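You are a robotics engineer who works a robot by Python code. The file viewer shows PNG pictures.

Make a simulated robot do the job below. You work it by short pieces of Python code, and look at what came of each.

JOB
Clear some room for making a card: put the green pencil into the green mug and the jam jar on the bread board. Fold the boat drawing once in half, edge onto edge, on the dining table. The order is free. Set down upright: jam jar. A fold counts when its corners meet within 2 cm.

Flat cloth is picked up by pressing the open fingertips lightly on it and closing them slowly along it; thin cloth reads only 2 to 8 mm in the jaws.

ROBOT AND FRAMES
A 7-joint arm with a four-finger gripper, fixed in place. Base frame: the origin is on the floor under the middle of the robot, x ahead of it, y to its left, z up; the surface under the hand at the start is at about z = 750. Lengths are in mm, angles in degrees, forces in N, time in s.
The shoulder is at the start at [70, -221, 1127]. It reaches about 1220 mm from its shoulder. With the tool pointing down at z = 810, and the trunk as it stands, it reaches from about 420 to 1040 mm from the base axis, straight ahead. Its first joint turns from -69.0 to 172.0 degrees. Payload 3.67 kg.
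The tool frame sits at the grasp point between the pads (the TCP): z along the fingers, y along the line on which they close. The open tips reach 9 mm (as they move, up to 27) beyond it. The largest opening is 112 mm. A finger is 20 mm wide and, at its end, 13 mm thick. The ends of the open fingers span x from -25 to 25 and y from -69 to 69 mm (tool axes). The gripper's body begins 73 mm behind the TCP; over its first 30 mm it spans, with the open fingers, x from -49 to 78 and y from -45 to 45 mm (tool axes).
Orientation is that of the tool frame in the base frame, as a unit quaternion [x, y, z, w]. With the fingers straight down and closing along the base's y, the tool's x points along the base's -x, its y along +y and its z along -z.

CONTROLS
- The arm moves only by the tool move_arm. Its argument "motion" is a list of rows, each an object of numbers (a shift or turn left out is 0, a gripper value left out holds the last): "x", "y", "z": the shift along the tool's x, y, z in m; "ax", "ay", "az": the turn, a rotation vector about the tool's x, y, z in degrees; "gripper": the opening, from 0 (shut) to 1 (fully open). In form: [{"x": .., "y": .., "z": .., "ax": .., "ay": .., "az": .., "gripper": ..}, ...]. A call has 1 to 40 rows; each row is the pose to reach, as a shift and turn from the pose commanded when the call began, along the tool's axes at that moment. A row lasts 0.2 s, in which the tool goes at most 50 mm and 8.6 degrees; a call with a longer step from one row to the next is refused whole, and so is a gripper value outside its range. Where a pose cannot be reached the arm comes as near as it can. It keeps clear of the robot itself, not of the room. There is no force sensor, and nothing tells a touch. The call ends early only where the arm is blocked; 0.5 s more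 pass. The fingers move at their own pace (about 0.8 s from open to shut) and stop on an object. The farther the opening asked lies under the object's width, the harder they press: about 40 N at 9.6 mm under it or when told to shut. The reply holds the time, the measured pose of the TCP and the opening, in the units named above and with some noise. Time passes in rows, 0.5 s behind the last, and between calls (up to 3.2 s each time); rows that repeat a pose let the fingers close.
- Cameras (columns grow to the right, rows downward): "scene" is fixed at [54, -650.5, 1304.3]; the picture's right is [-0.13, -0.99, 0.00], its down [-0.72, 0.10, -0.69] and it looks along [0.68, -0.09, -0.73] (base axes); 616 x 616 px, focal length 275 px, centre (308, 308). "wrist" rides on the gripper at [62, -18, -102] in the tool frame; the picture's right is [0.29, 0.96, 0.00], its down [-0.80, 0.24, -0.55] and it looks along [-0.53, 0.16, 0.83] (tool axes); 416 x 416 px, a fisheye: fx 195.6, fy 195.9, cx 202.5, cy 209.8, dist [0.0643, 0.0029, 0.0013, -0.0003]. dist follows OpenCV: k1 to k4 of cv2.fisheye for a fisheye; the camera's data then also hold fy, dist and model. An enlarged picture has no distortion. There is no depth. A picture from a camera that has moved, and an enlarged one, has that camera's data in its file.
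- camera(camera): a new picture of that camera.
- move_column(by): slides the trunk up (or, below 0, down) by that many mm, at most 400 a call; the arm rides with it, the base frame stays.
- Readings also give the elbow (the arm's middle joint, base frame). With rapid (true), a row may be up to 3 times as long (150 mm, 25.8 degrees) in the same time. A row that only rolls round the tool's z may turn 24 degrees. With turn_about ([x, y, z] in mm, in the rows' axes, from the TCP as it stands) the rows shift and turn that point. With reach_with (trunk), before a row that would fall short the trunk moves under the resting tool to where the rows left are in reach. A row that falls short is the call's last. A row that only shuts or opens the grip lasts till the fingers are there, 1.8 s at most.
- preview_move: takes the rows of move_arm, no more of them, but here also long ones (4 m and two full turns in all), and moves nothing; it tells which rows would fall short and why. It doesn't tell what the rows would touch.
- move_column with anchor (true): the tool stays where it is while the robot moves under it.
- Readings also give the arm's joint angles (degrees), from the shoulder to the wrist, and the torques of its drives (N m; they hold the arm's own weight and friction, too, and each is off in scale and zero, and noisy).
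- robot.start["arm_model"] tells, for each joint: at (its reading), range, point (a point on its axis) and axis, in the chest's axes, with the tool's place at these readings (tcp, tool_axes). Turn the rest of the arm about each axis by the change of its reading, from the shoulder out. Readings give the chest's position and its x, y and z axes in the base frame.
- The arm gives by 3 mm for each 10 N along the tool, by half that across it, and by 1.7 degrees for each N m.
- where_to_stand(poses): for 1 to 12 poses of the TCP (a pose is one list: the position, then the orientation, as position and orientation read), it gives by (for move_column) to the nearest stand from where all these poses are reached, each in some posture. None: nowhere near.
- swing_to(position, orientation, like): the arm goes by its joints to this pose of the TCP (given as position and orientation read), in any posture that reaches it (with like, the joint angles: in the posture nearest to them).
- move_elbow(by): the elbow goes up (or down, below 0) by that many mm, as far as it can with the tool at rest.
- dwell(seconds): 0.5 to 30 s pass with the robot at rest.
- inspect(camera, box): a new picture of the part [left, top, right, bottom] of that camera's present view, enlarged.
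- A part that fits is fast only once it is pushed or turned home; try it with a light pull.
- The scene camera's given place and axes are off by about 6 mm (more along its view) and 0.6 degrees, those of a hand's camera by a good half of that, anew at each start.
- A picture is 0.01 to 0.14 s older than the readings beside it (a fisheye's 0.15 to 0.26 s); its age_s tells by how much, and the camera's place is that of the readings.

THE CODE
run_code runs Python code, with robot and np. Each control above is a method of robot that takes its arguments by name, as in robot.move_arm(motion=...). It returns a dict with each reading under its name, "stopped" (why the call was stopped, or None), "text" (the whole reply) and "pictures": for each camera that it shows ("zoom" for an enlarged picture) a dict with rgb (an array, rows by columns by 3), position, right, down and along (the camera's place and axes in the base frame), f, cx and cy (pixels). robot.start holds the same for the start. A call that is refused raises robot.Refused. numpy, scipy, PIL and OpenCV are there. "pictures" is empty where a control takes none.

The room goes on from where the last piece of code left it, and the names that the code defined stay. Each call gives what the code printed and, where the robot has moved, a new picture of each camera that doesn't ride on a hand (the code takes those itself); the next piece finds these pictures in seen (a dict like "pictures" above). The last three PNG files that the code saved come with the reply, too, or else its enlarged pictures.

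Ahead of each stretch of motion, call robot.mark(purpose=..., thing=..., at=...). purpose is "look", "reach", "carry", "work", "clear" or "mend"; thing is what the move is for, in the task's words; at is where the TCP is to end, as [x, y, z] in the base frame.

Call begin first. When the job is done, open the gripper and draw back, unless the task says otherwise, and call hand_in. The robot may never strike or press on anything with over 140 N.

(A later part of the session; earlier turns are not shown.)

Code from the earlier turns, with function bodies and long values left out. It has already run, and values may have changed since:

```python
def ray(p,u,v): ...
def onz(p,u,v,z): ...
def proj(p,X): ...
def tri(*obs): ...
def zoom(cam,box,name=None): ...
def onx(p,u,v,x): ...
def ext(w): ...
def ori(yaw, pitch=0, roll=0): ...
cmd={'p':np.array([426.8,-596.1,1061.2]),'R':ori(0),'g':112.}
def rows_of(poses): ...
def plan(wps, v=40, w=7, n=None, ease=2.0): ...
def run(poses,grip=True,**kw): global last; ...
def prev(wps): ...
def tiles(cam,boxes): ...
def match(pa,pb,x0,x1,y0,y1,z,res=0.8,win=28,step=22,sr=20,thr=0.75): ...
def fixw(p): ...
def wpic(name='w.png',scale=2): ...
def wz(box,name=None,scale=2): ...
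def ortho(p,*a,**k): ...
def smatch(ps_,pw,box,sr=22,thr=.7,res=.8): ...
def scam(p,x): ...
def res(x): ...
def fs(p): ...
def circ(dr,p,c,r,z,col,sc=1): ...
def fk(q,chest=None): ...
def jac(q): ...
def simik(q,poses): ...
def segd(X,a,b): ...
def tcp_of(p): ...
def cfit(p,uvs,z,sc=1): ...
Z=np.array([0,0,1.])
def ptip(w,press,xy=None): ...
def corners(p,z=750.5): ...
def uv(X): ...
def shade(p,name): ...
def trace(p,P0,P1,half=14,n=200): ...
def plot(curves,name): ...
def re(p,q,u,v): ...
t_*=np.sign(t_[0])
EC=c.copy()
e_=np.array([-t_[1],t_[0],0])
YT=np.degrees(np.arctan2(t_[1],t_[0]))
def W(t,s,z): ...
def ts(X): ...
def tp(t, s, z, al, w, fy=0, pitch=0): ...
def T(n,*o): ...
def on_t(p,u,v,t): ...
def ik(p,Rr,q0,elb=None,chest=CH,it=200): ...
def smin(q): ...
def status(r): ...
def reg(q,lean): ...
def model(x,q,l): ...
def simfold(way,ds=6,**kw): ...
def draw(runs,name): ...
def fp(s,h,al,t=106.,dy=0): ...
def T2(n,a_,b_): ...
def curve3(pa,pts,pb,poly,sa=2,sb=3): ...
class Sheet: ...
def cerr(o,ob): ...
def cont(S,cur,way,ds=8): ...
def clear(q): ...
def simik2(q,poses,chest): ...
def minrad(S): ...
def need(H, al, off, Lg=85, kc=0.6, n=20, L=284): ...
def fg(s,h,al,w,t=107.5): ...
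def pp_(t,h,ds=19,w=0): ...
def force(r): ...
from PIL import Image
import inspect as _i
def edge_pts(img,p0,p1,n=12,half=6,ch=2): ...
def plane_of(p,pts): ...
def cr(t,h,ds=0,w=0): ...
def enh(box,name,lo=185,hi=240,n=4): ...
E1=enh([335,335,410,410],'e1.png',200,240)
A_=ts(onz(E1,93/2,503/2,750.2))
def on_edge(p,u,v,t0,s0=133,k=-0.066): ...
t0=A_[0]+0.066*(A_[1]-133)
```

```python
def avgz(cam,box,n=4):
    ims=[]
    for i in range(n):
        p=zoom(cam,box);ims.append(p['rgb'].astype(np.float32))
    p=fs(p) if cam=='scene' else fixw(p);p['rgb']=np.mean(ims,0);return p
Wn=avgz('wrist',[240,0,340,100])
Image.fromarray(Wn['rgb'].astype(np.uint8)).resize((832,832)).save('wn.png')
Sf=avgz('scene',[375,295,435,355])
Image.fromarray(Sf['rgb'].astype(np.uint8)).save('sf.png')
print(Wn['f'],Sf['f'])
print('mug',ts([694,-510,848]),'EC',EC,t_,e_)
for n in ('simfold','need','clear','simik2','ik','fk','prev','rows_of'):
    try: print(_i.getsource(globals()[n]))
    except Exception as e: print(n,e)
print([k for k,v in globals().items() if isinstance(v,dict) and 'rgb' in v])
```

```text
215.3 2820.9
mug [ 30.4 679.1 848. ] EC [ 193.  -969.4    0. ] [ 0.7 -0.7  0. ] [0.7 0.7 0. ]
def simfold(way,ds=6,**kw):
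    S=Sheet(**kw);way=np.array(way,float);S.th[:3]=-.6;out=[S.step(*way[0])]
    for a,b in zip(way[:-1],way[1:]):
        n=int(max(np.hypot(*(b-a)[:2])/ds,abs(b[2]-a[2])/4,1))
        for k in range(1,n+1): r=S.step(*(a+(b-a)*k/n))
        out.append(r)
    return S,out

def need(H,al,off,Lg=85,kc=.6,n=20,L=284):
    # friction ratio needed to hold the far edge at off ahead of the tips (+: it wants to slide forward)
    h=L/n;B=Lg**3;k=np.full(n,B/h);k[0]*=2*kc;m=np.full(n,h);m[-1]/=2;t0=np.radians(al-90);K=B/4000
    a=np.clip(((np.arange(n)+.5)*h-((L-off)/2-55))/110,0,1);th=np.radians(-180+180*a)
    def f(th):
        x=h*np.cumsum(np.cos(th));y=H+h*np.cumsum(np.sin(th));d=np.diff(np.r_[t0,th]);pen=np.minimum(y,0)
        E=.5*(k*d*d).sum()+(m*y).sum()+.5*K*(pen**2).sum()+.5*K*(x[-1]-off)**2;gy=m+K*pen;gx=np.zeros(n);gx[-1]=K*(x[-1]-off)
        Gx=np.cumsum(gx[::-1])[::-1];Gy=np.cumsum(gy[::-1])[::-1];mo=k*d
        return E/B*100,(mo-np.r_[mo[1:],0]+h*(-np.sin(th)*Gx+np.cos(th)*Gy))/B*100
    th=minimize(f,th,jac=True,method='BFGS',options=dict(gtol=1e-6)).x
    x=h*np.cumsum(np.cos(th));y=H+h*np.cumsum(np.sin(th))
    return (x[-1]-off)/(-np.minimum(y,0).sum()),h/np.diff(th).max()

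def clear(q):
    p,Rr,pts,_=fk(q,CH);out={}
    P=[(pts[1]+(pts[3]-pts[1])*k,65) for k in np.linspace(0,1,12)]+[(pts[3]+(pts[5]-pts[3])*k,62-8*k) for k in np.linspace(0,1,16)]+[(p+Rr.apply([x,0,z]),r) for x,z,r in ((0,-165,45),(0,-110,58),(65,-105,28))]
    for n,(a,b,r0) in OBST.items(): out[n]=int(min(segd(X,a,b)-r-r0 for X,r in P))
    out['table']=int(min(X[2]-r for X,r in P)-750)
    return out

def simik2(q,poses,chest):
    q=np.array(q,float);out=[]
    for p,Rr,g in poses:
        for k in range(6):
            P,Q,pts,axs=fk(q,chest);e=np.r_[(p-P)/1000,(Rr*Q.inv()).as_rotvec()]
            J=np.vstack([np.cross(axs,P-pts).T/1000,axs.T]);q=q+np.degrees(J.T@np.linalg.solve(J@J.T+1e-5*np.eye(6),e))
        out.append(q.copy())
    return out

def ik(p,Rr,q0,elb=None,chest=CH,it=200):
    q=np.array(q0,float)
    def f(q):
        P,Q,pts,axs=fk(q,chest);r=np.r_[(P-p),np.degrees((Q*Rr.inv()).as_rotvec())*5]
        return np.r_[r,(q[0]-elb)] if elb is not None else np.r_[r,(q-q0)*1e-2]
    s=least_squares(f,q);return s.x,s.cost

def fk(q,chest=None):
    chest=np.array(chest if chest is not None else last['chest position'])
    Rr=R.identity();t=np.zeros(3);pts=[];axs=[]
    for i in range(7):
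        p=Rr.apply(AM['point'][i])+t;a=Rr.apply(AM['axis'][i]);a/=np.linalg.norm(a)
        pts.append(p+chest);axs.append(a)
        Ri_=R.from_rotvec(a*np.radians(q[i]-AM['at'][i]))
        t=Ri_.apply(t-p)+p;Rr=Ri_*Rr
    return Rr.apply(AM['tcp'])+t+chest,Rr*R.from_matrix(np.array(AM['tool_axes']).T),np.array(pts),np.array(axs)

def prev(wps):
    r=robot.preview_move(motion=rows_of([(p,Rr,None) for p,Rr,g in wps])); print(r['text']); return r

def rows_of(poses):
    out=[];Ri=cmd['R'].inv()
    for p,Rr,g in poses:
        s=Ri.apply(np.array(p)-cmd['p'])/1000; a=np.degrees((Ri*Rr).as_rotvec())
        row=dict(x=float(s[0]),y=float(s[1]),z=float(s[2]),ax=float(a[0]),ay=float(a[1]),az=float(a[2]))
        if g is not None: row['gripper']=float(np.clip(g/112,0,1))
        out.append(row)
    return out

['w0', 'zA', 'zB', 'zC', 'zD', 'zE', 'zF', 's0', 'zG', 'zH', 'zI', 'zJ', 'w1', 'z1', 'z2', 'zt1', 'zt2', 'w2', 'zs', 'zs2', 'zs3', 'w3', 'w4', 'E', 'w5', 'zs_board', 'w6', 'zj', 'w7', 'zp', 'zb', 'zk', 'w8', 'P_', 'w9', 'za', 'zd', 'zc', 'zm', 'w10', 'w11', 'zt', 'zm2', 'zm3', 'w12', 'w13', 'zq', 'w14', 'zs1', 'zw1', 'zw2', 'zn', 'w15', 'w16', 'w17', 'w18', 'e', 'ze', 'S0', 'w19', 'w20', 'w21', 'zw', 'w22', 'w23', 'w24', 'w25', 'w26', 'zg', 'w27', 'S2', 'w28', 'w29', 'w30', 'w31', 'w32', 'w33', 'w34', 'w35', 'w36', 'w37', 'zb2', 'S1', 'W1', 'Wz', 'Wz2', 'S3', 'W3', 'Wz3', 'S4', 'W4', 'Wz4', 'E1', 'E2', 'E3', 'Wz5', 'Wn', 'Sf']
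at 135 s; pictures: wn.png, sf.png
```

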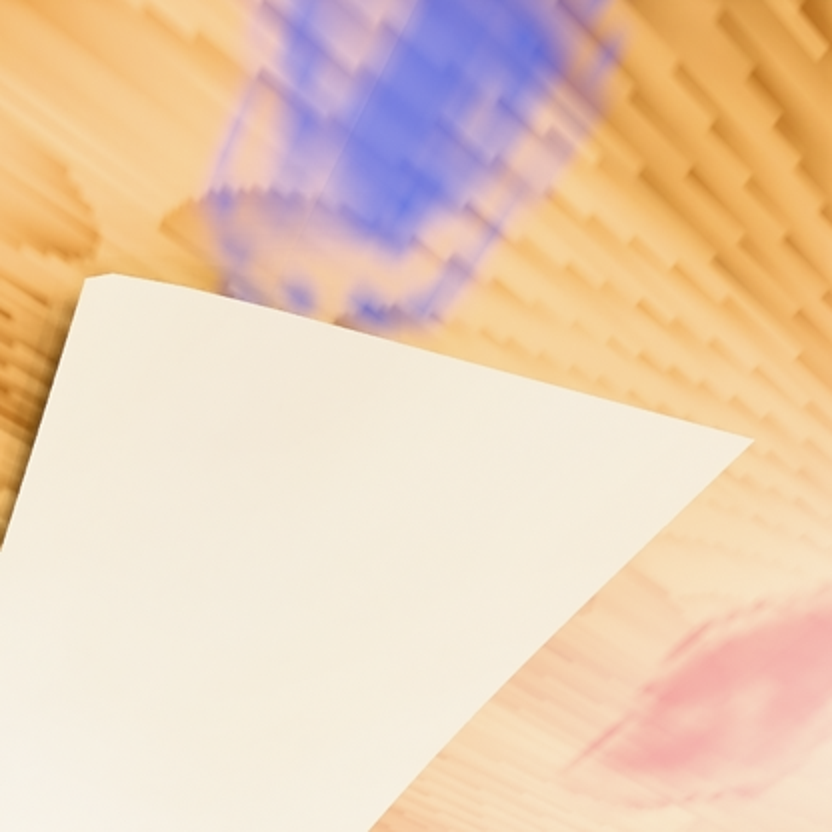

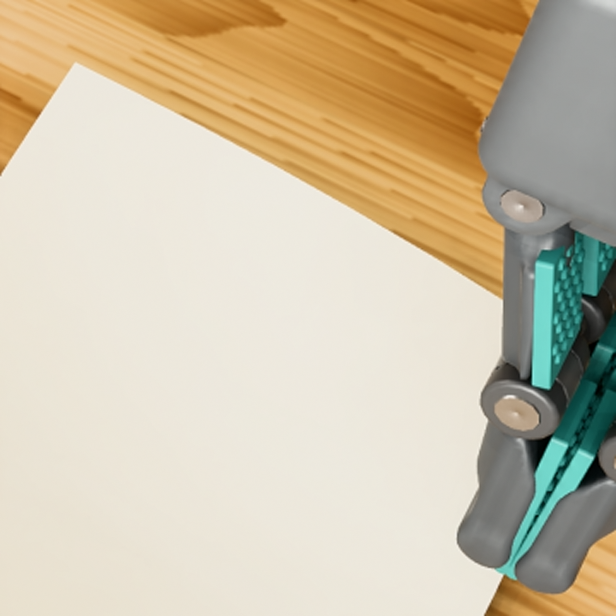

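```python
def sub_edge(img,cols,v0f,ch=2,half=5):
    out=[]
    for u in cols:
        v0=int(round(v0f(u)));c=img[v0-half:v0+half+1,u,ch];lo=c[:2].mean();hi=c[-2:].mean()
        fr=(c-lo)/(hi-lo);out.append((u,v0+half+.5-fr.sum()))
    return np.array(out)
im=Wn['rgb']
def rough(im,u,vr,thr):
    c=im[vr[0]:vr[1],u,2]/im[vr[0]:vr[1],u,0];return vr[0]+np.argmax((c>thr)&(c<1.0)&(np.r_[c[1:],c[-1]]>thr)&(im[vr[0]:vr[1],u,1]>225))
cols=np.arange(46,374);rr=np.array([rough(im,u,(120,260),0.84) for u in cols])
pf=np.polyfit(cols,rr,4);E=sub_edge(im,cols,lambda u:np.polyval(pf,u),ch=1,half=4)
P3=np.array([on_edge(Wn,u,v,t0) for u,v in E])
for i in range(0,len(P3)-10,8):
    a=np.polyfit(E[i:i+10,0],E[i:i+10,1],1);print(i,P3[i+5].round(1),round(np.degrees(np.arctan(a[0])),1))
# contact sheet of earlier pictures
ims=[globals()[k]['rgb'] for k in ['w28','w29','w30','w31','w32','w33','w34','w35','w36']]
Image.fromarray(np.vstack([np.hstack(ims[i:i+3]) for i in (0,3,6)])).save('old.png')
```

```text
0 [  4.  136.5 759.3] -11.6
8 [  3.8 139.4 761.5] 6.3
16 [  3.6 142.7 762.8] 10.2
24 [  3.3 146.  764. ] 10.7
32 [  3.1 149.1 765.3] 11.6
40 [  2.9 152.4 766.4] 10.8
48 [  2.7 155.6 767.5] 14.5
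56 [  2.5 158.9 768.5] 14.9
64 [  2.3 162.2 769.2] 13.8
72 [  2.1 165.3 770.4] 12.9
80 [  1.9 168.6 771.3] 14.9
88 [  1.6 171.8 772.1] 15.0
96 [  1.4 174.9 773.2] 14.6
104 [  1.2 178.1 774. ] 15.7
112 [  1.  181.3 774.9] 18.0
120 [  0.8 184.5 775.7] 13.5
128 [  0.6 187.7 776.5] 14.6
136 [  0.4 190.7 777.5] 14.8
144 [  0.2 193.8 778.3] 15.8
152 [ -0.  197.1 779. ] 15.2
160 [ -0.2 200.1 779.9] 15.9
168 [ -0.4 203.3 780.7] 15.3
176 [ -0.6 206.3 781.6] 15.9
184 [ -0.8 209.4 782.3] 15.4
192 [ -1.  212.4 783.2] 15.9
200 [ -1.2 215.4 784. ] 15.1
208 [ -1.4 218.4 784.8] 15.0
216 [ -1.6 221.4 785.6] 15.5
224 [ -1.8 224.4 786.4] 14.7
232 [ -2.  227.3 787.2] 16.2
240 [ -2.2 230.2 788. ] 14.8
248 [ -2.4 233.1 788.8] 14.9
256 [ -2.6 236.  789.6] 15.5
264 [ -2.8 238.9 790.4] 14.6
272 [ -3.  241.8 791.2] 16.5
280 [ -3.2 244.7 791.9] 15.9
288 [ -3.4 247.7 792.6] 15.4
296 [ -3.6 250.5 793.4] 15.5
304 [ -3.7 253.2 794.2] 15.2
312 [ -3.9 255.9 795. ] 14.4
at 135 s; pictures: old.png
```

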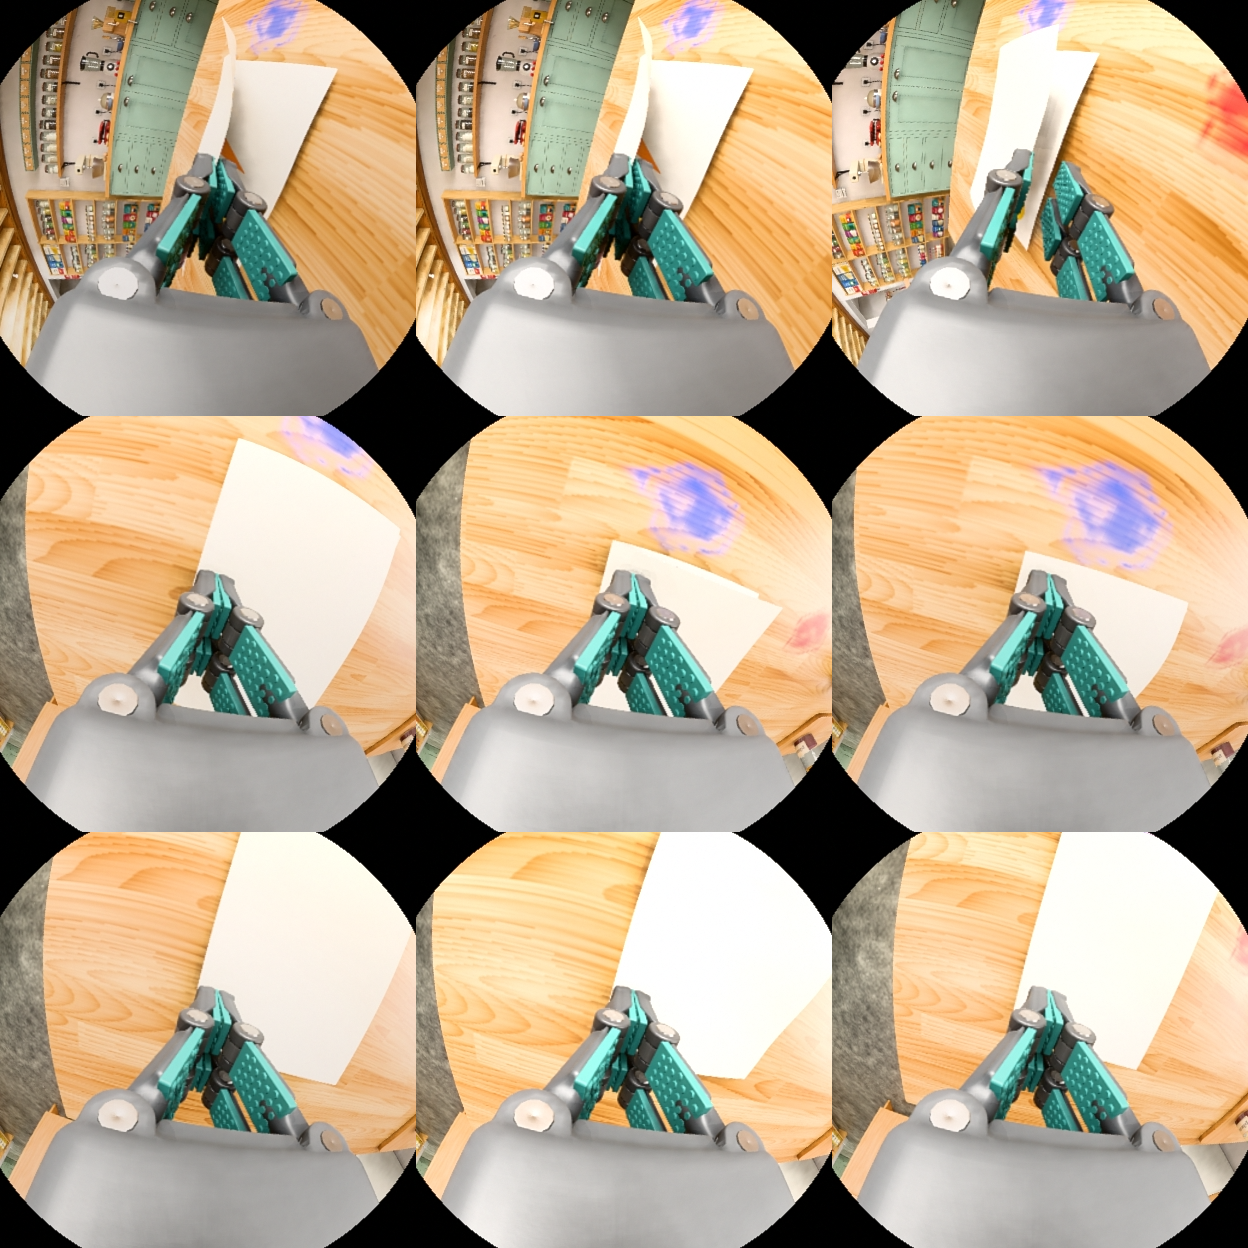

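```python
We=avgz('wrist',[250,70,416,300]);Se=avgz('scene',[330,290,420,380])
Image.fromarray(We['rgb'].astype(np.uint8)).resize((832,int(832*We['rgb'].shape[0]/We['rgb'].shape[1]))).save('we.png')
Image.fromarray(Se['rgb'].astype(np.uint8)).save('se.png')
print(We['rgb'].shape,ts(We['position']))
```

```text
(416, 416, 3) [ 80.7 119.1 916.6]
at 135 s; pictures: we.png, se.png
```

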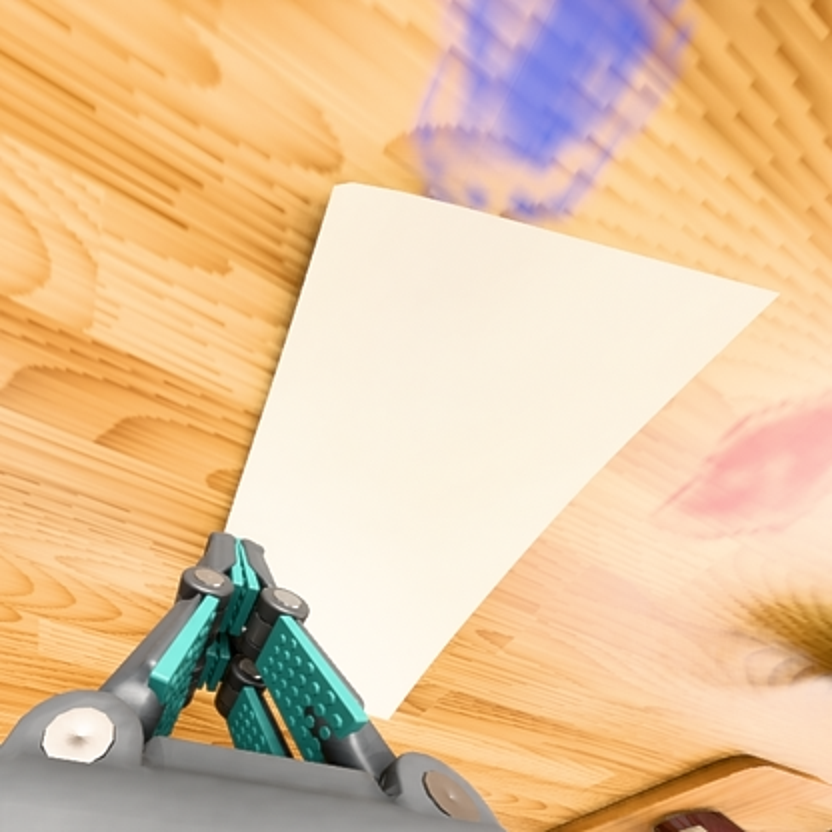

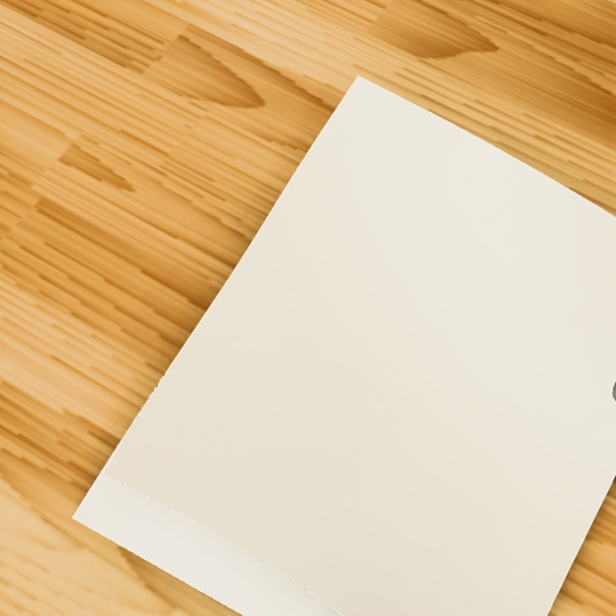

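```python
ew=edge_pts(We['rgb'].astype(np.uint8),(385,150),(196,356),14,half=14)
es=np.vstack([[[105.5,477]],edge_pts(Se['rgb'].astype(np.uint8),(160,385),(356,79),40,half=6)])
Tc=T('C',(We,389.5,146.5),(Se,105.5,477));Td=T('D',(We,194,359.5),(Se,358.5,75.5))
a=np.linspace(0,1,400);pe=np.polyfit(es[:,1],es[:,0],3)
for u,v in ew:
    best=min(((tri((We,u,v),(Se,np.polyval(pe,y),y))) for y in np.arange(75,478,2.)),key=lambda z:z[1][0])
    print(ts(best[0]).round(1),best[1])
print('A',ts(onz(Se,72,518,750.2)))
```

```text
C [ -8.9 268.9 789.5] [0.1, 0.1]
D [200.3 289.1 790.7] [0.6, 0.6]
[ -7.8 269.8 788.6] [0.0, 0.0]
[ -1.2 270.8 787.5] [0.1, 0.1]
[  5.9 272.1 786. ] [0.0, 0.0]
[ 14.  273.3 784.5] [0.1, 0.1]
[ 23.1 274.7 783.1] [0.1, 0.1]
[ 33.5 276.2 781.6] [0.1, 0.1]
[ 45.5 277.6 780.7] [0.1, 0.1]
[ 59.1 279.2 779.7] [0.0, 0.0]
[ 74.8 280.9 779.3] [0.1, 0.1]
[ 92.9 282.3 780.2] [0.0, 0.0]
[113.5 283.7 781.3] [0.2, 0.2]
[136.9 285.8 782.1] [0.1, 0.1]
[163.8 287.6 784.8] [0.1, 0.1]
[194.8 290.1 788.1] [0.1, 0.1]
A [ -5.8 279.7 750.2]
at 135 s; pictures: none, as the robot has not moved
```

```python
from scipy.optimize import minimize
class Strip:
    # 10 links from the crease: top 5, bottom 5; x toward the free edges, y up
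    def __init__(s,ty=55,Lg=92,h=29.7):
        s.h=h;s.k=Lg**3/h;s.ty=np.radians(ty);s.r=np.zeros(9);s.r[4]=np.pi-np.radians(4)-s.ty
        s.v=np.r_[0,5,np.radians([20,10,5,0,0]),np.radians([-10,0,0,0,0])]
    def geo(s,v):
        a=v[2:7];b=v[7:12];h=s.h
        top=np.c_[v[0]+h*np.cumsum(np.cos(a)),v[1]+h*np.cumsum(np.sin(a))];bot=np.c_[v[0]+h*np.cumsum(np.cos(b)),v[1]+h*np.cumsum(np.sin(b))]
        th=np.r_[np.diff(b)[::-1],np.pi-(a[0]-b[0]),-np.diff(a)]
        return top,bot,th
    def solve(s,pin=None):
        K=s.k/10
        def f(v):
            top,bot,th=s.geo(v);d=np.abs(th-s.r);E=s.k*np.where(d<s.ty,.5*d*d,s.ty*(d-s.ty/2)).sum()
            m=np.r_[1,1,1,1,.5]*s.h;E+=m@top[:,1]+m@bot[:,1]+s.h*v[1]
            E+=K*((np.minimum(top[:,1]-1,0)**2).sum()+(np.minimum(bot[:,1],0)**2).sum()+min(v[1],0)**2+v[0]**2)
            if pin is not None: E+=K*((top[3,0]-pin)**2+(top[3,1]-1)**2+(np.minimum(top[:3,0],0)**2).sum())
            return E/s.k
        s.v=minimize(f,s.v,method='BFGS',options=dict(gtol=1e-6)).x
        top,bot,th=s.geo(s.v);d=th-s.r;s.r+=np.sign(d)*np.maximum(np.abs(d)-s.ty,0)
        return top,bot,th
import copy
for ty in (45,55,65):
    S=Strip(ty);top,bot,th=S.solve();print('ty',ty,'free gape',(top[-1]-bot[-1]).round(0),np.degrees(th).round(0))
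    for pin in np.arange(115,39,-5.):
        top,bot,th=S.solve(pin)
        if pin<=85:
            S2_=copy.deepcopy(S);S2_.v=Strip().v;t2,b2,_=S2_.solve()
            print('  chord',pin,'th',np.degrees(th[4:]).round(0),'H',top[:,1].max().round(0),'set',np.degrees(S.r[5:]).round(0),'-> gape',(t2[-1]-b2[-1]).round(0),'H',t2[:,1].max().round(0))
```

```text
ty 45 free gape [-1.  1.] [  0.  -0.   0.  12. 153.  14.   8.   3.   1.]
  chord 85.0 th [123.  30.  70.   1. -42.] H 40.0 set [ 0. 25.  0.  0.] -> gape [-7.  1.] H 24.0
  chord 80.0 th [121.  28.  80.  -0. -44.] H 43.0 set [ 0. 35.  0.  0.] -> gape [-10.   1.] H 28.0
  chord 75.0 th [120.  26.  88.  -1. -47.] H 45.0 set [ 0. 43.  0. -2.] -> gape [-12.   1.] H 30.0
  chord 70.0 th [118.  24.  95.  -1. -50.] H 48.0 set [ 0. 50.  0. -5.] -> gape [-15.   1.] H 33.0
  chord 65.0 th [117.  23. 102.  -1. -53.] H 49.0 set [ 0. 57.  0. -8.] -> gape [-17.   1.] H 34.0
  chord 60.0 th [116.  22. 108.  -1. -56.] H 51.0 set [  0.  63.   0. -11.] -> gape [-20.   1.] H 36.0
  chord 55.0 th [115.  21. 114.  -1. -59.] H 53.0 set [  0.  69.   0. -14.] -> gape [-23.   1.] H 38.0
  chord 50.0 th [114.  20. 120.  -0. -62.] H 54.0 set [  0.  75.   0. -17.] -> gape [-25.   1.] H 40.0
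  chord 45.0 th [113.  19. 126.  -0. -64.] H 55.0 set [  0.  81.   0. -19.] -> gape [-28.   1.] H 41.0
  chord 40.0 th [112.  18. 131.  -0. -66.] H 56.0 set [  0.  86.   0. -21.] -> gape [-30.   1.] H 42.0
ty 55 free gape [-2. 14.] [  0.  -0.   1.  13. 144.  15.   9.   4.   1.]
  chord 85.0 th [114.  45.  56.   9. -43.] H 38.0 set [0. 1. 0. 0.] -> gape [-2. 13.] H 22.0
  chord 80.0 th [113.  41.  68.   6. -45.] H 42.0 set [ 0. 13.  0.  0.] -> gape [-5.  1.] H 23.0
  chord 75.0 th [112.  39.  77.   4. -48.] H 44.0 set [ 0. 22.  0.  0.] -> gape [-8.  1.] H 27.0
  chord 70.0 th [110.  37.  86.   2. -50.] H 46.0 set [ 0. 31.  0.  0.] -> gape [-11.   1.] H 30.0
  chord 65.0 th [109.  35.  94.   1. -52.] H 48.0 set [ 0. 39.  0.  0.] -> gape [-14.   1.] H 33.0
  chord 60.0 th [108.  34. 101.  -0. -55.] H 50.0 set [ 0. 46.  0.  0.] -> gape [-17.   1.] H 35.0
  chord 55.0 th [107.  32. 107.  -1. -57.] H 52.0 set [ 0. 52.  0. -2.] -> gape [-19.   1.] H 37.0
  chord 50.0 th [105.  31. 114.  -0. -60.] H 53.0 set [ 0. 59.  0. -5.] -> gape [-22.   1.] H 39.0
  chord 45.0 th [104.  30. 120.  -0. -62.] H 54.0 set [ 0. 65.  0. -7.] -> gape [-25.   1.] H 41.0
  chord 40.0 th [103.  29. 125.  -0. -64.] H 55.0 set [ 0. 70.  0. -9.] -> gape [-27.   1.] H 42.0
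ty 65 free gape [-8. 48.] [  0.  -0.   0.  12. 133.  15.   9.   4.   1.]
  chord 85.0 th [111.  49.  54.   8. -41.] H 38.0 set [0. 0. 0. 0.] -> gape [-8. 48.] H 48.0
  chord 80.0 th [107.  51.  59.   9. -45.] H 40.0 set [0. 0. 0. 0.] -> gape [-8. 48.] H 48.0
  chord 75.0 th [103.  52.  64.  11. -48.] H 42.0 set [0. 0. 0. 0.] -> gape [-8. 48.] H 48.0
  chord 70.0 th [102.  50.  74.   9. -51.] H 45.0 set [0. 9. 0. 0.] -> gape [-7. 33.] H 35.0
  chord 65.0 th [101.  47.  83.   7. -53.] H 47.0 set [ 0. 18.  0.  0.] -> gape [-8. 20.] H 34.0
  chord 60.0 th [ 99.  45.  91.   5. -55.] H 49.0 set [ 0. 26.  0.  0.] -> gape [-11.   9.] H 34.0
  chord 55.0 th [ 98.  44.  99.   4. -57.] H 50.0 set [ 0. 34.  0.  0.] -> gape [-14.   2.] H 35.0
  chord 50.0 th [ 97.  41. 107.   3. -59.] H 52.0 set [ 0. 42.  0.  0.] -> gape [-18.   1.] H 37.0
  chord 45.0 th [ 97.  35. 116.   1. -62.] H 54.0 set [ 0. 51.  0.  0.] -> gape [-22.   1.] H 40.0
  chord 40.0 th [ 97.  31. 124.   0. -64.] H 55.0 set [ 0. 59.  0.  0.] -> gape [-27.   1.] H 43.0
at 135 s; pictures: none, as the robot has not moved
```

```python
def solve2(s,pin,j):
    K=s.k/10
    def f(v):
        top,bot,th=s.geo(v);d=np.abs(th-s.r);E=s.k*np.where(d<s.ty,.5*d*d,s.ty*(d-s.ty/2)).sum()
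        m=np.r_[1,1,1,1,.5]*s.h;E+=m@top[:,1]+m@bot[:,1]+s.h*v[1]
        E+=K*((np.minimum(top[:,1]-1,0)**2).sum()+(np.minimum(bot[:,1],0)**2).sum()+min(v[1],0)**2+v[0]**2)
        E+=K*((top[j-1,0]-pin)**2+(top[j-1,1]-1)**2+(np.minimum(top[:j,0],0)**2).sum())
        return E/s.k
    s.v=minimize(f,s.v,method='BFGS',options=dict(gtol=1e-6)).x
    top,bot,th=s.geo(s.v);d=th-s.r;s.r+=np.sign(d)*np.maximum(np.abs(d)-s.ty,0)
    return top,bot,th
for j,rng in ((2,np.arange(57,32,-3.)),(3,np.arange(86,35,-5.)),(4,np.arange(115,50,-5.))):
    S=Strip(61);top,bot,th=S.solve();print('pin',j,'free gape',(top[-1]-bot[-1]).round(0),np.degrees(th).round(0))
    for pin in rng:
        top,bot,th=solve2(S,pin,j)
        S2_=copy.deepcopy(S);S2_.v=Strip().v;t2,b2,_=S2_.solve()
        if j==2 or np.abs(S.r[5:]).max()>0: print('  chord',pin,'th',np.degrees(th[3:]).round(0),'H',top[:,1].max().round(0),'set',np.degrees(S.r[5:]).round(0),'-> gape',(t2[-1]-b2[-1]).round(0),'H',t2[:,1].max().round(0))
```

```text
pin 2 free gape [-4. 34.] [  0.  -0.   0.  12. 138.  15.   9.   4.   1.]
  chord 57.0 th [ 19. 157.  24. -20.  -0.   0.] H 12.0 set [0. 0. 0. 0.] -> gape [-4. 34.] H 34.0
  chord 54.0 th [  3. 154.  46. -23.  -1.   0.] H 13.0 set [0. 0. 0. 0.] -> gape [-4. 34.] H 34.0
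  chord 51.0 th [  0. 149.  59. -28.  -1.   0.] H 15.0 set [0. 0. 0. 0.] -> gape [-4. 34.] H 34.0
  chord 48.0 th [  0. 143.  70. -33.  -1.   0.] H 18.0 set [9. 0. 0. 0.] -> gape [-4. 14.] H 24.0
  chord 45.0 th [  0. 139.  80. -38.  -1.   0.] H 20.0 set [19.  0.  0.  0.] -> gape [-6.  1.] H 21.0
  chord 42.0 th [  0. 134.  88. -42.  -1.   0.] H 21.0 set [27.  0.  0.  0.] -> gape [-8.  1.] H 22.0
  chord 39.0 th [ -0. 130.  96. -45.  -1.   0.] H 23.0 set [35.  0.  0.  0.] -> gape [-9.  1.] H 23.0
  chord 36.0 th [ -0. 126. 104. -49.  -1.   0.] H 24.0 set [43.  0.  0.  0.] -> gape [-11.   1.] H 24.0
  chord 33.0 th [ -0. 122. 111. -52.  -1.   0.] H 25.0 set [50.  0.  0.  0.] -> gape [-12.   1.] H 24.0
pin 3 free gape [-4. 34.] [  0.  -0.   0.  12. 138.  15.   9.   4.   1.]
  chord 71.0 th [  0. 128.  61.  27. -36.  -1.] H 23.0 set [0. 0. 0. 0.] -> gape [-4. 33.] H 33.0
  chord 66.0 th [ -0. 118.  75.  24. -37.  -1.] H 26.0 set [14.  0.  0.  0.] -> gape [-5.  4.] H 21.0
  chord 61.0 th [ -1. 110.  87.  22. -38.  -1.] H 28.0 set [26.  0.  0.  0.] -> gape [-7.  1.] H 22.0
  chord 56.0 th [ -5. 104.  98.  21. -39.  -1.] H 29.0 set [37.  0.  0.  0.] -> gape [-9.  1.] H 23.0
  chord 51.0 th [ -8. 100. 108.  21. -39.  -1.] H 30.0 set [47.  0.  0.  0.] -> gape [-12.   1.] H 24.0
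  chord 46.0 th [ -9.  99. 107.  35. -52.  -1.] H 33.0 set [47.  0.  0.  0.] -> gape [-12.   1.] H 24.0
  chord 41.0 th [-11.  97. 129.  12. -51.  -1.] H 43.0 set [68.  0.  0.  0.] -> gape [-17.   1.] H 25.0
  chord 36.0 th [-11.  96. 139.   6. -55.  -1.] H 48.0 set [78.  0.  0.  0.] -> gape [-19.   1.] H 26.0
pin 4 free gape [-4. 34.] [  0.  -0.   0.  12. 138.  15.   9.   4.   1.]
  chord 75.0 th [ -3. 107.  47.  70.   8. -48.] H 43.0 set [0. 9. 0. 0.] -> gape [-5. 20.] H 29.0
  chord 70.0 th [ -4. 105.  44.  79.   6. -51.] H 45.0 set [ 0. 18.  0.  0.] -> gape [-7.  8.] H 29.0
  chord 65.0 th [ -5. 104.  42.  88.   4. -53.] H 48.0 set [ 0. 27.  0.  0.] -> gape [-10.   1.] H 31.0
  chord 60.0 th [ -6. 103.  40.  95.   3. -55.] H 49.0 set [ 0. 34.  0.  0.] -> gape [-13.   1.] H 33.0
  chord 55.0 th [ -7. 101.  39. 102.   2. -57.] H 51.0 set [ 0. 41.  0.  0.] -> gape [-16.   1.] H 36.0
at 135 s; pictures: none, as the robot has not moved
```

```python
YA=3.8
ea=np.cos(np.radians(YA))*e_-np.sin(np.radians(YA))*t_
O_=W(109,128.5,0)          # place of the outer pad's face
def ar(w,z,d=0,al=1.0):
    Rr=ori(YT+YA,0,al)      # z: height of the inner fingertip
    tip=O_+ea*(d+w)+z*Z
    return (tip-Rr.apply([0,w/2,ext(w)]),Rr,w)
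p,Rr,w=ar(74,766);print(ts(p),Rr.apply([0,1,0]),ea,ts(p+Rr.apply([0,-37,ext(74)])))
robot.mark(purpose='reach',thing='boat drawing (top half at the crease)',at=[float(x) for x in p])
P=plan([ar(74,790),ar(74,766)],v=12,w=5)
P=[(p,Rr,74) for p,Rr,g in P]
r=run(P)
status(r);print(ts(r['position']),ts(cmd['p']),force(r))
S5=fs(zoom('scene',[320,290,470,440],'s2.png'))
W5=wpic('w.png')
```

```text
[106.6 165.  788.1] [0.7 0.8 0. ] [0.7 0.8 0. ] [109.  128.5 764.7]
t 137.6 pos [384.4, -929.0, 788.8] err [-0.6 -1.2  0.7] [-0.   0.  -0.1] open 74.4 stopped None
  q [145.6, 46.8, -52.2, 88.7, 8.5, -35.6, -30.8] tau [23.43, -40.87, -2.3, -12.0, 0.38, 0.21, -0.04] elbow [278.6, -621.5, 1387.8]
t 137.6 err [-0.6 -1.2  0.7] [-0.   0.  -0.1] chest [-0.0, -18.4, 1128.5] q [145.6, 46.8, -52.2, 88.7, 8.5, -35.6, -30.8]
[107.  163.8 788.8] [106.6 165.  788.1] [ 0.3 -1.2 -0.6]
at 138 s; pictures: scene, s2.png, w.png
```

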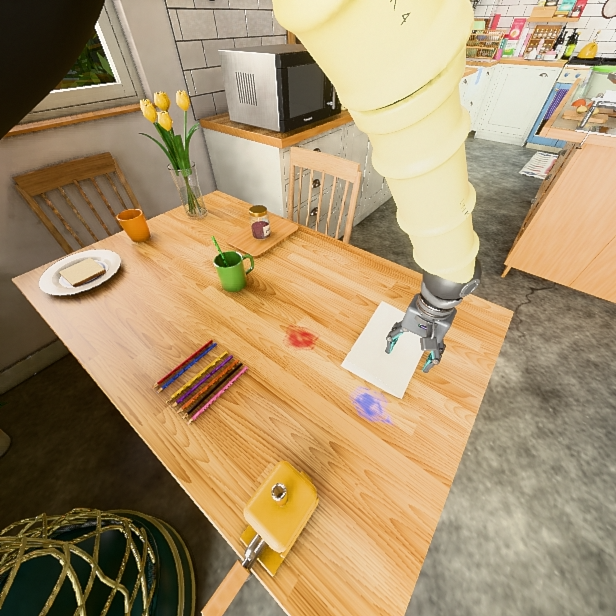

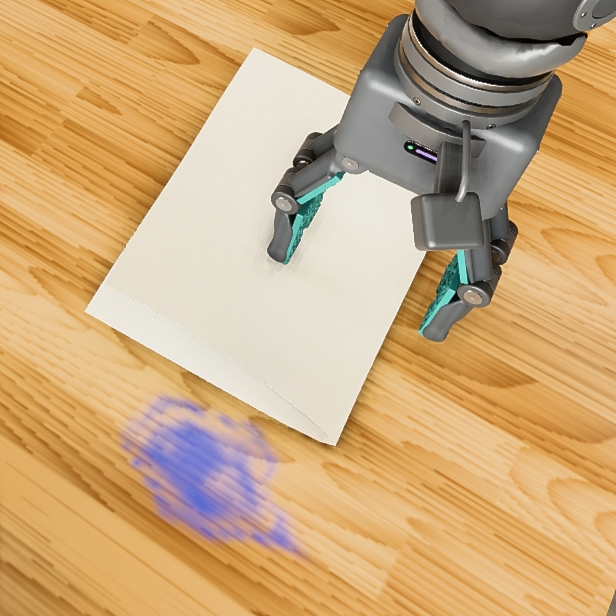

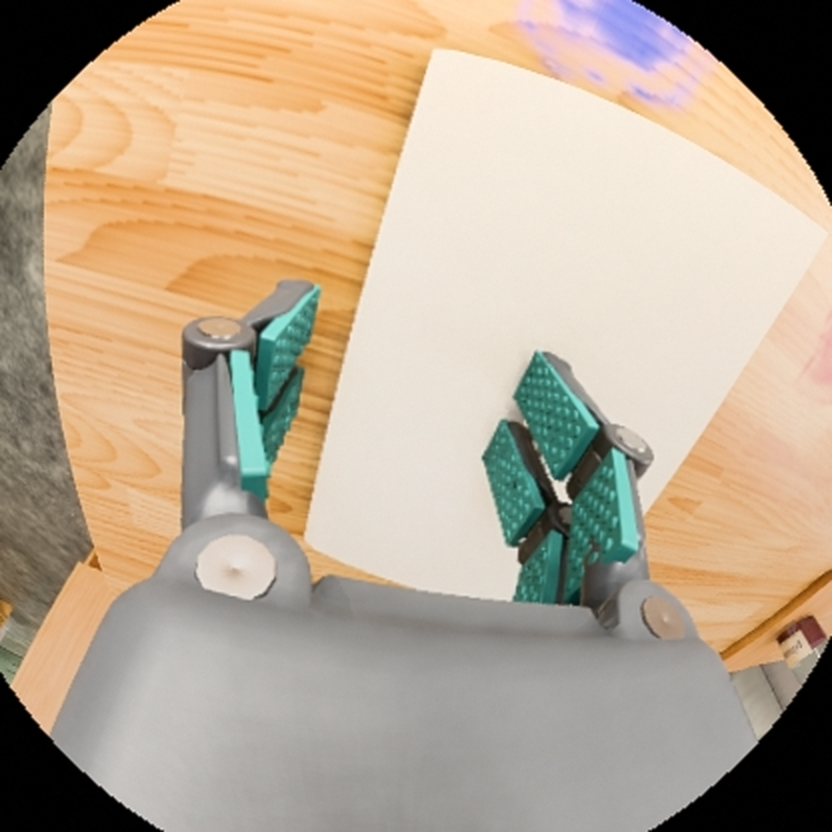

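```python
ew=edge_pts(W5['rgb'],(205,60),(158,245),8,half=7)
print([ts(onz(W5,u,v,756)).round(1) for u,v in ew])
robot.mark(purpose='work',thing='boat drawing (top half at the crease)',at=[float(x) for x in ar(74,751.3,2)[0]])
r=run(plan([ar(74,751.3,2)],v=6,w=5))
status(r);print(ts(r['position']),ts(cmd['p']),force(r))
S5=fs(zoom('scene',[320,290,470,440],'s2.png'))
W5=wpic('w.png')
```

```text
[array([ 26.5, 135.4, 756. ]), array([ 43.4, 136.7, 756. ]), array([ 60.8, 137.8, 756. ]), array([ 79.1, 139. , 756. ]), array([ 99., 140., 756.]), array([121.4, 141.1, 756. ]), array([147.8, 142.9, 756. ]), array([180.3, 144.7, 756. ])]
t 139.7 pos [387.4, -926.5, 773.6] err [ 1.1 -0.2  0.2] [ 0.1  0.1 -0.1] open 74.4 stopped None
  q [144.1, 48.1, -50.8, 88.0, 8.3, -34.9, -30.6] tau [23.9, -39.05, -2.94, -12.65, 0.32, 0.29, -0.14] elbow [279.5, -628.7, 1381.2]
t 139.7 err [ 1.1 -0.2  0.2] [ 0.1  0.1 -0.1] chest [0.6, -15.6, 1128.4] q [144.1, 48.1, -50.8, 88.0, 8.3, -34.9, -30.6]
[107.4 167.7 773.6] [106.4 167.  773.4] [0.2 1.  1.2]
at 140 s; pictures: scene, s2.png, w.png
```

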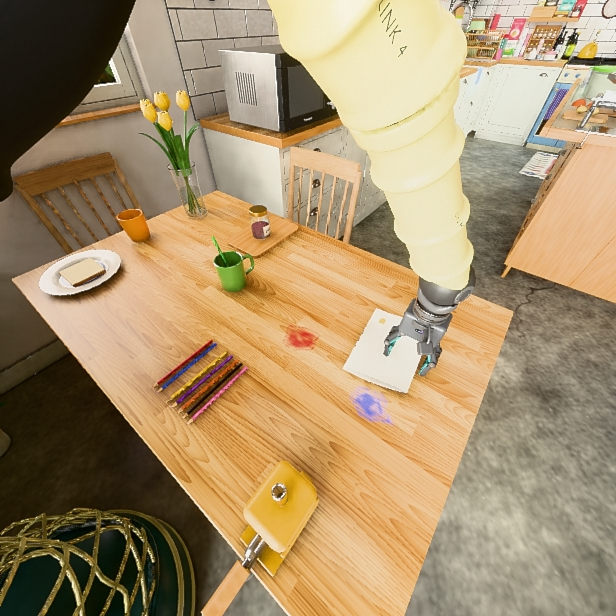

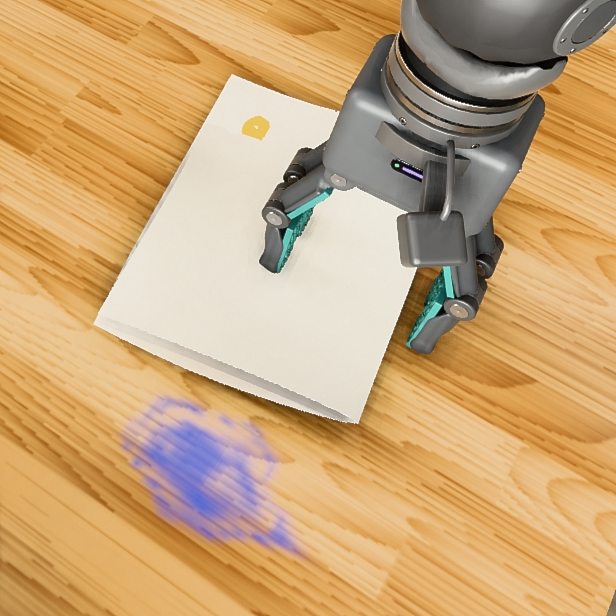

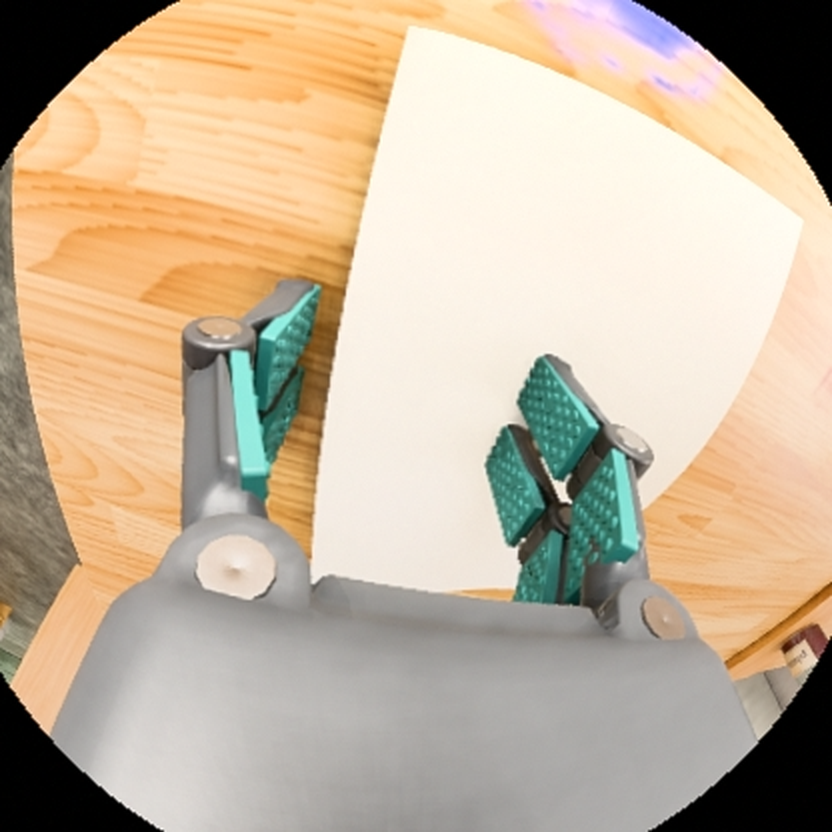

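```python
E4=enh([330,295,445,410],'e2.png',195,245)
Sa=fs(zoom('scene',[355,300,405,350],'sa.png'))
Sb=fs(zoom('scene',[340,345,420,405],'sb.png'))
```

```text
at 140 s; pictures: e2.png, sa.png, sb.png
```

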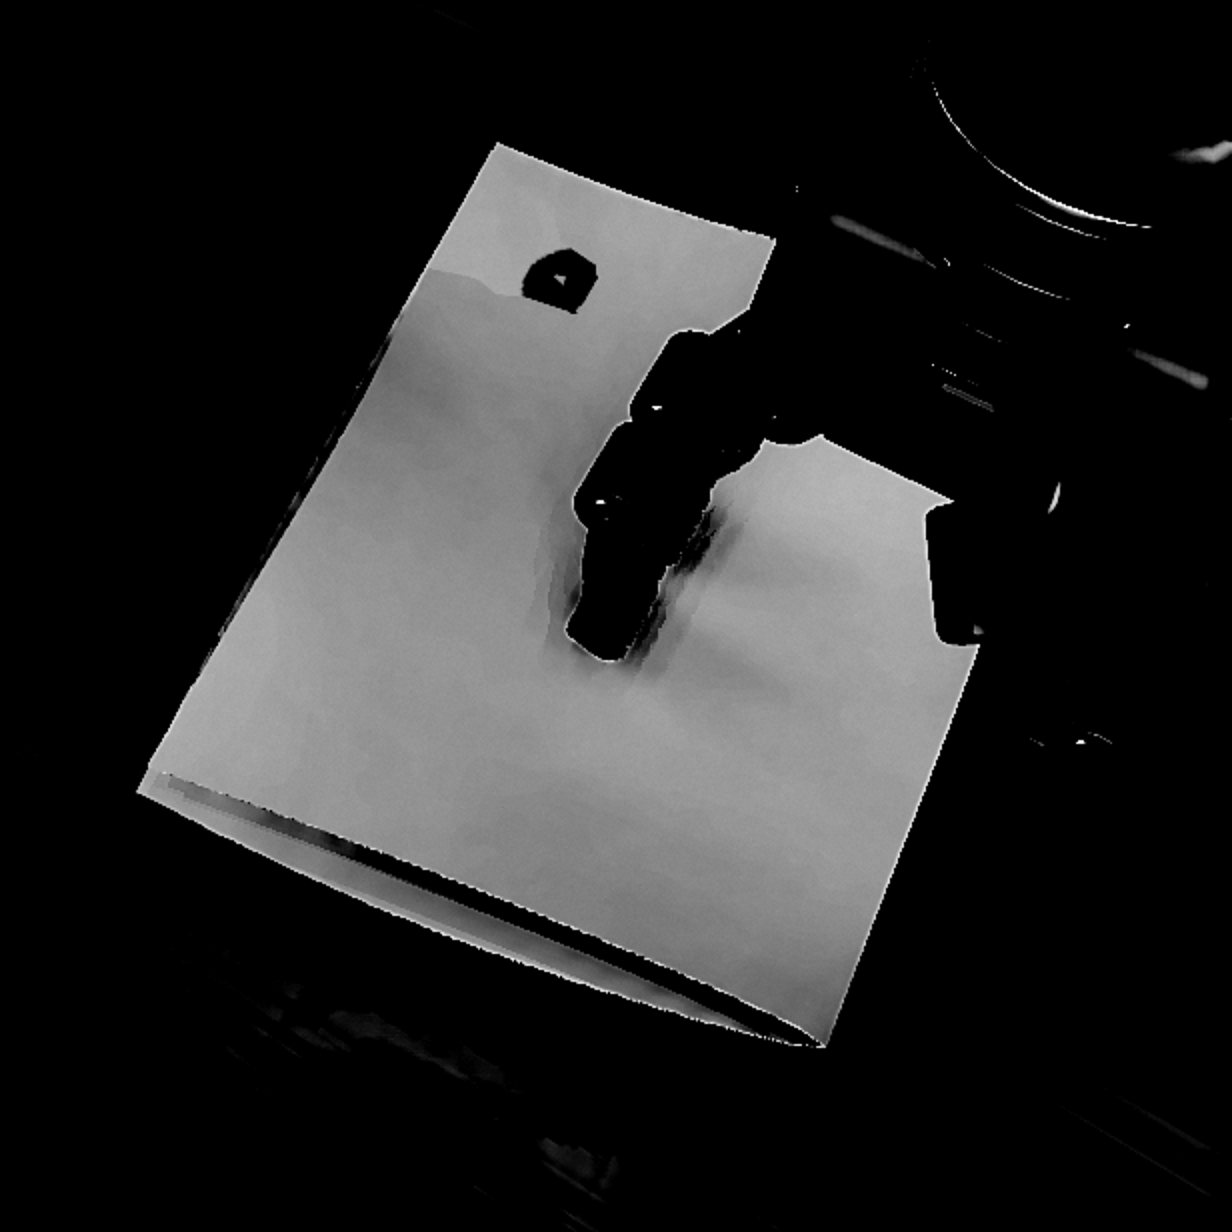

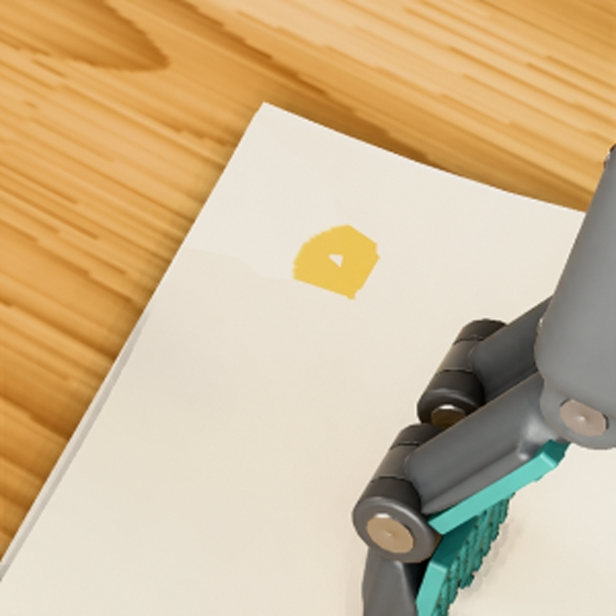

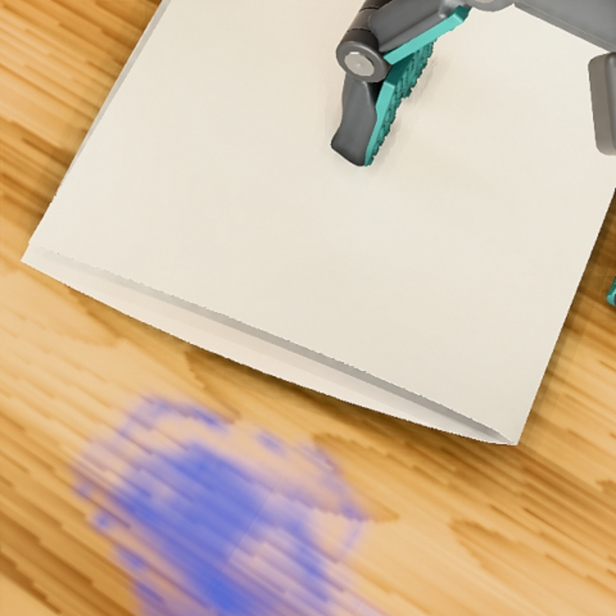

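```python
robot.mark(purpose='work',thing='boat drawing (top half at the crease)',at=[float(x) for x in ar(60,751.3,2)[0]])
r=run([ar(w,751.3,2) for w in (70.5,67,63.5,60)])
status(r);print(ts(r['position']),ts(cmd['p']),force(r))
S6=fs(zoom('scene',[320,290,470,440],'s2.png'))
W6=wpic('w.png')
E5=enh([330,295,445,410],'e2.png',185,245)
```

```text
t 141.3 pos [381.8, -931.3, 777.2] err [0.1 0.3 1.3] [ 0.4 -0.3 -0.1] open 59.8 stopped None
  q [144.6, 49.0, -51.3, 86.8, 8.3, -36.0, -31.2] tau [22.39, -38.85, -2.45, -12.58, 0.27, 0.27, -0.15] elbow [275.9, -632.8, 1377.4]
t 141.3 err [0.1 0.3 1.3] [ 0.4 -0.3 -0.1] chest [-1.1, -11.9, 1129.3] q [144.6, 49.0, -51.3, 86.8, 8.3, -36.0, -31.2]
[106.8 160.3 777.2] [106.9 160.  775.9] [-0.3  1.3  3.5]
at 142 s; pictures: scene, s2.png, w.png, e2.png
```

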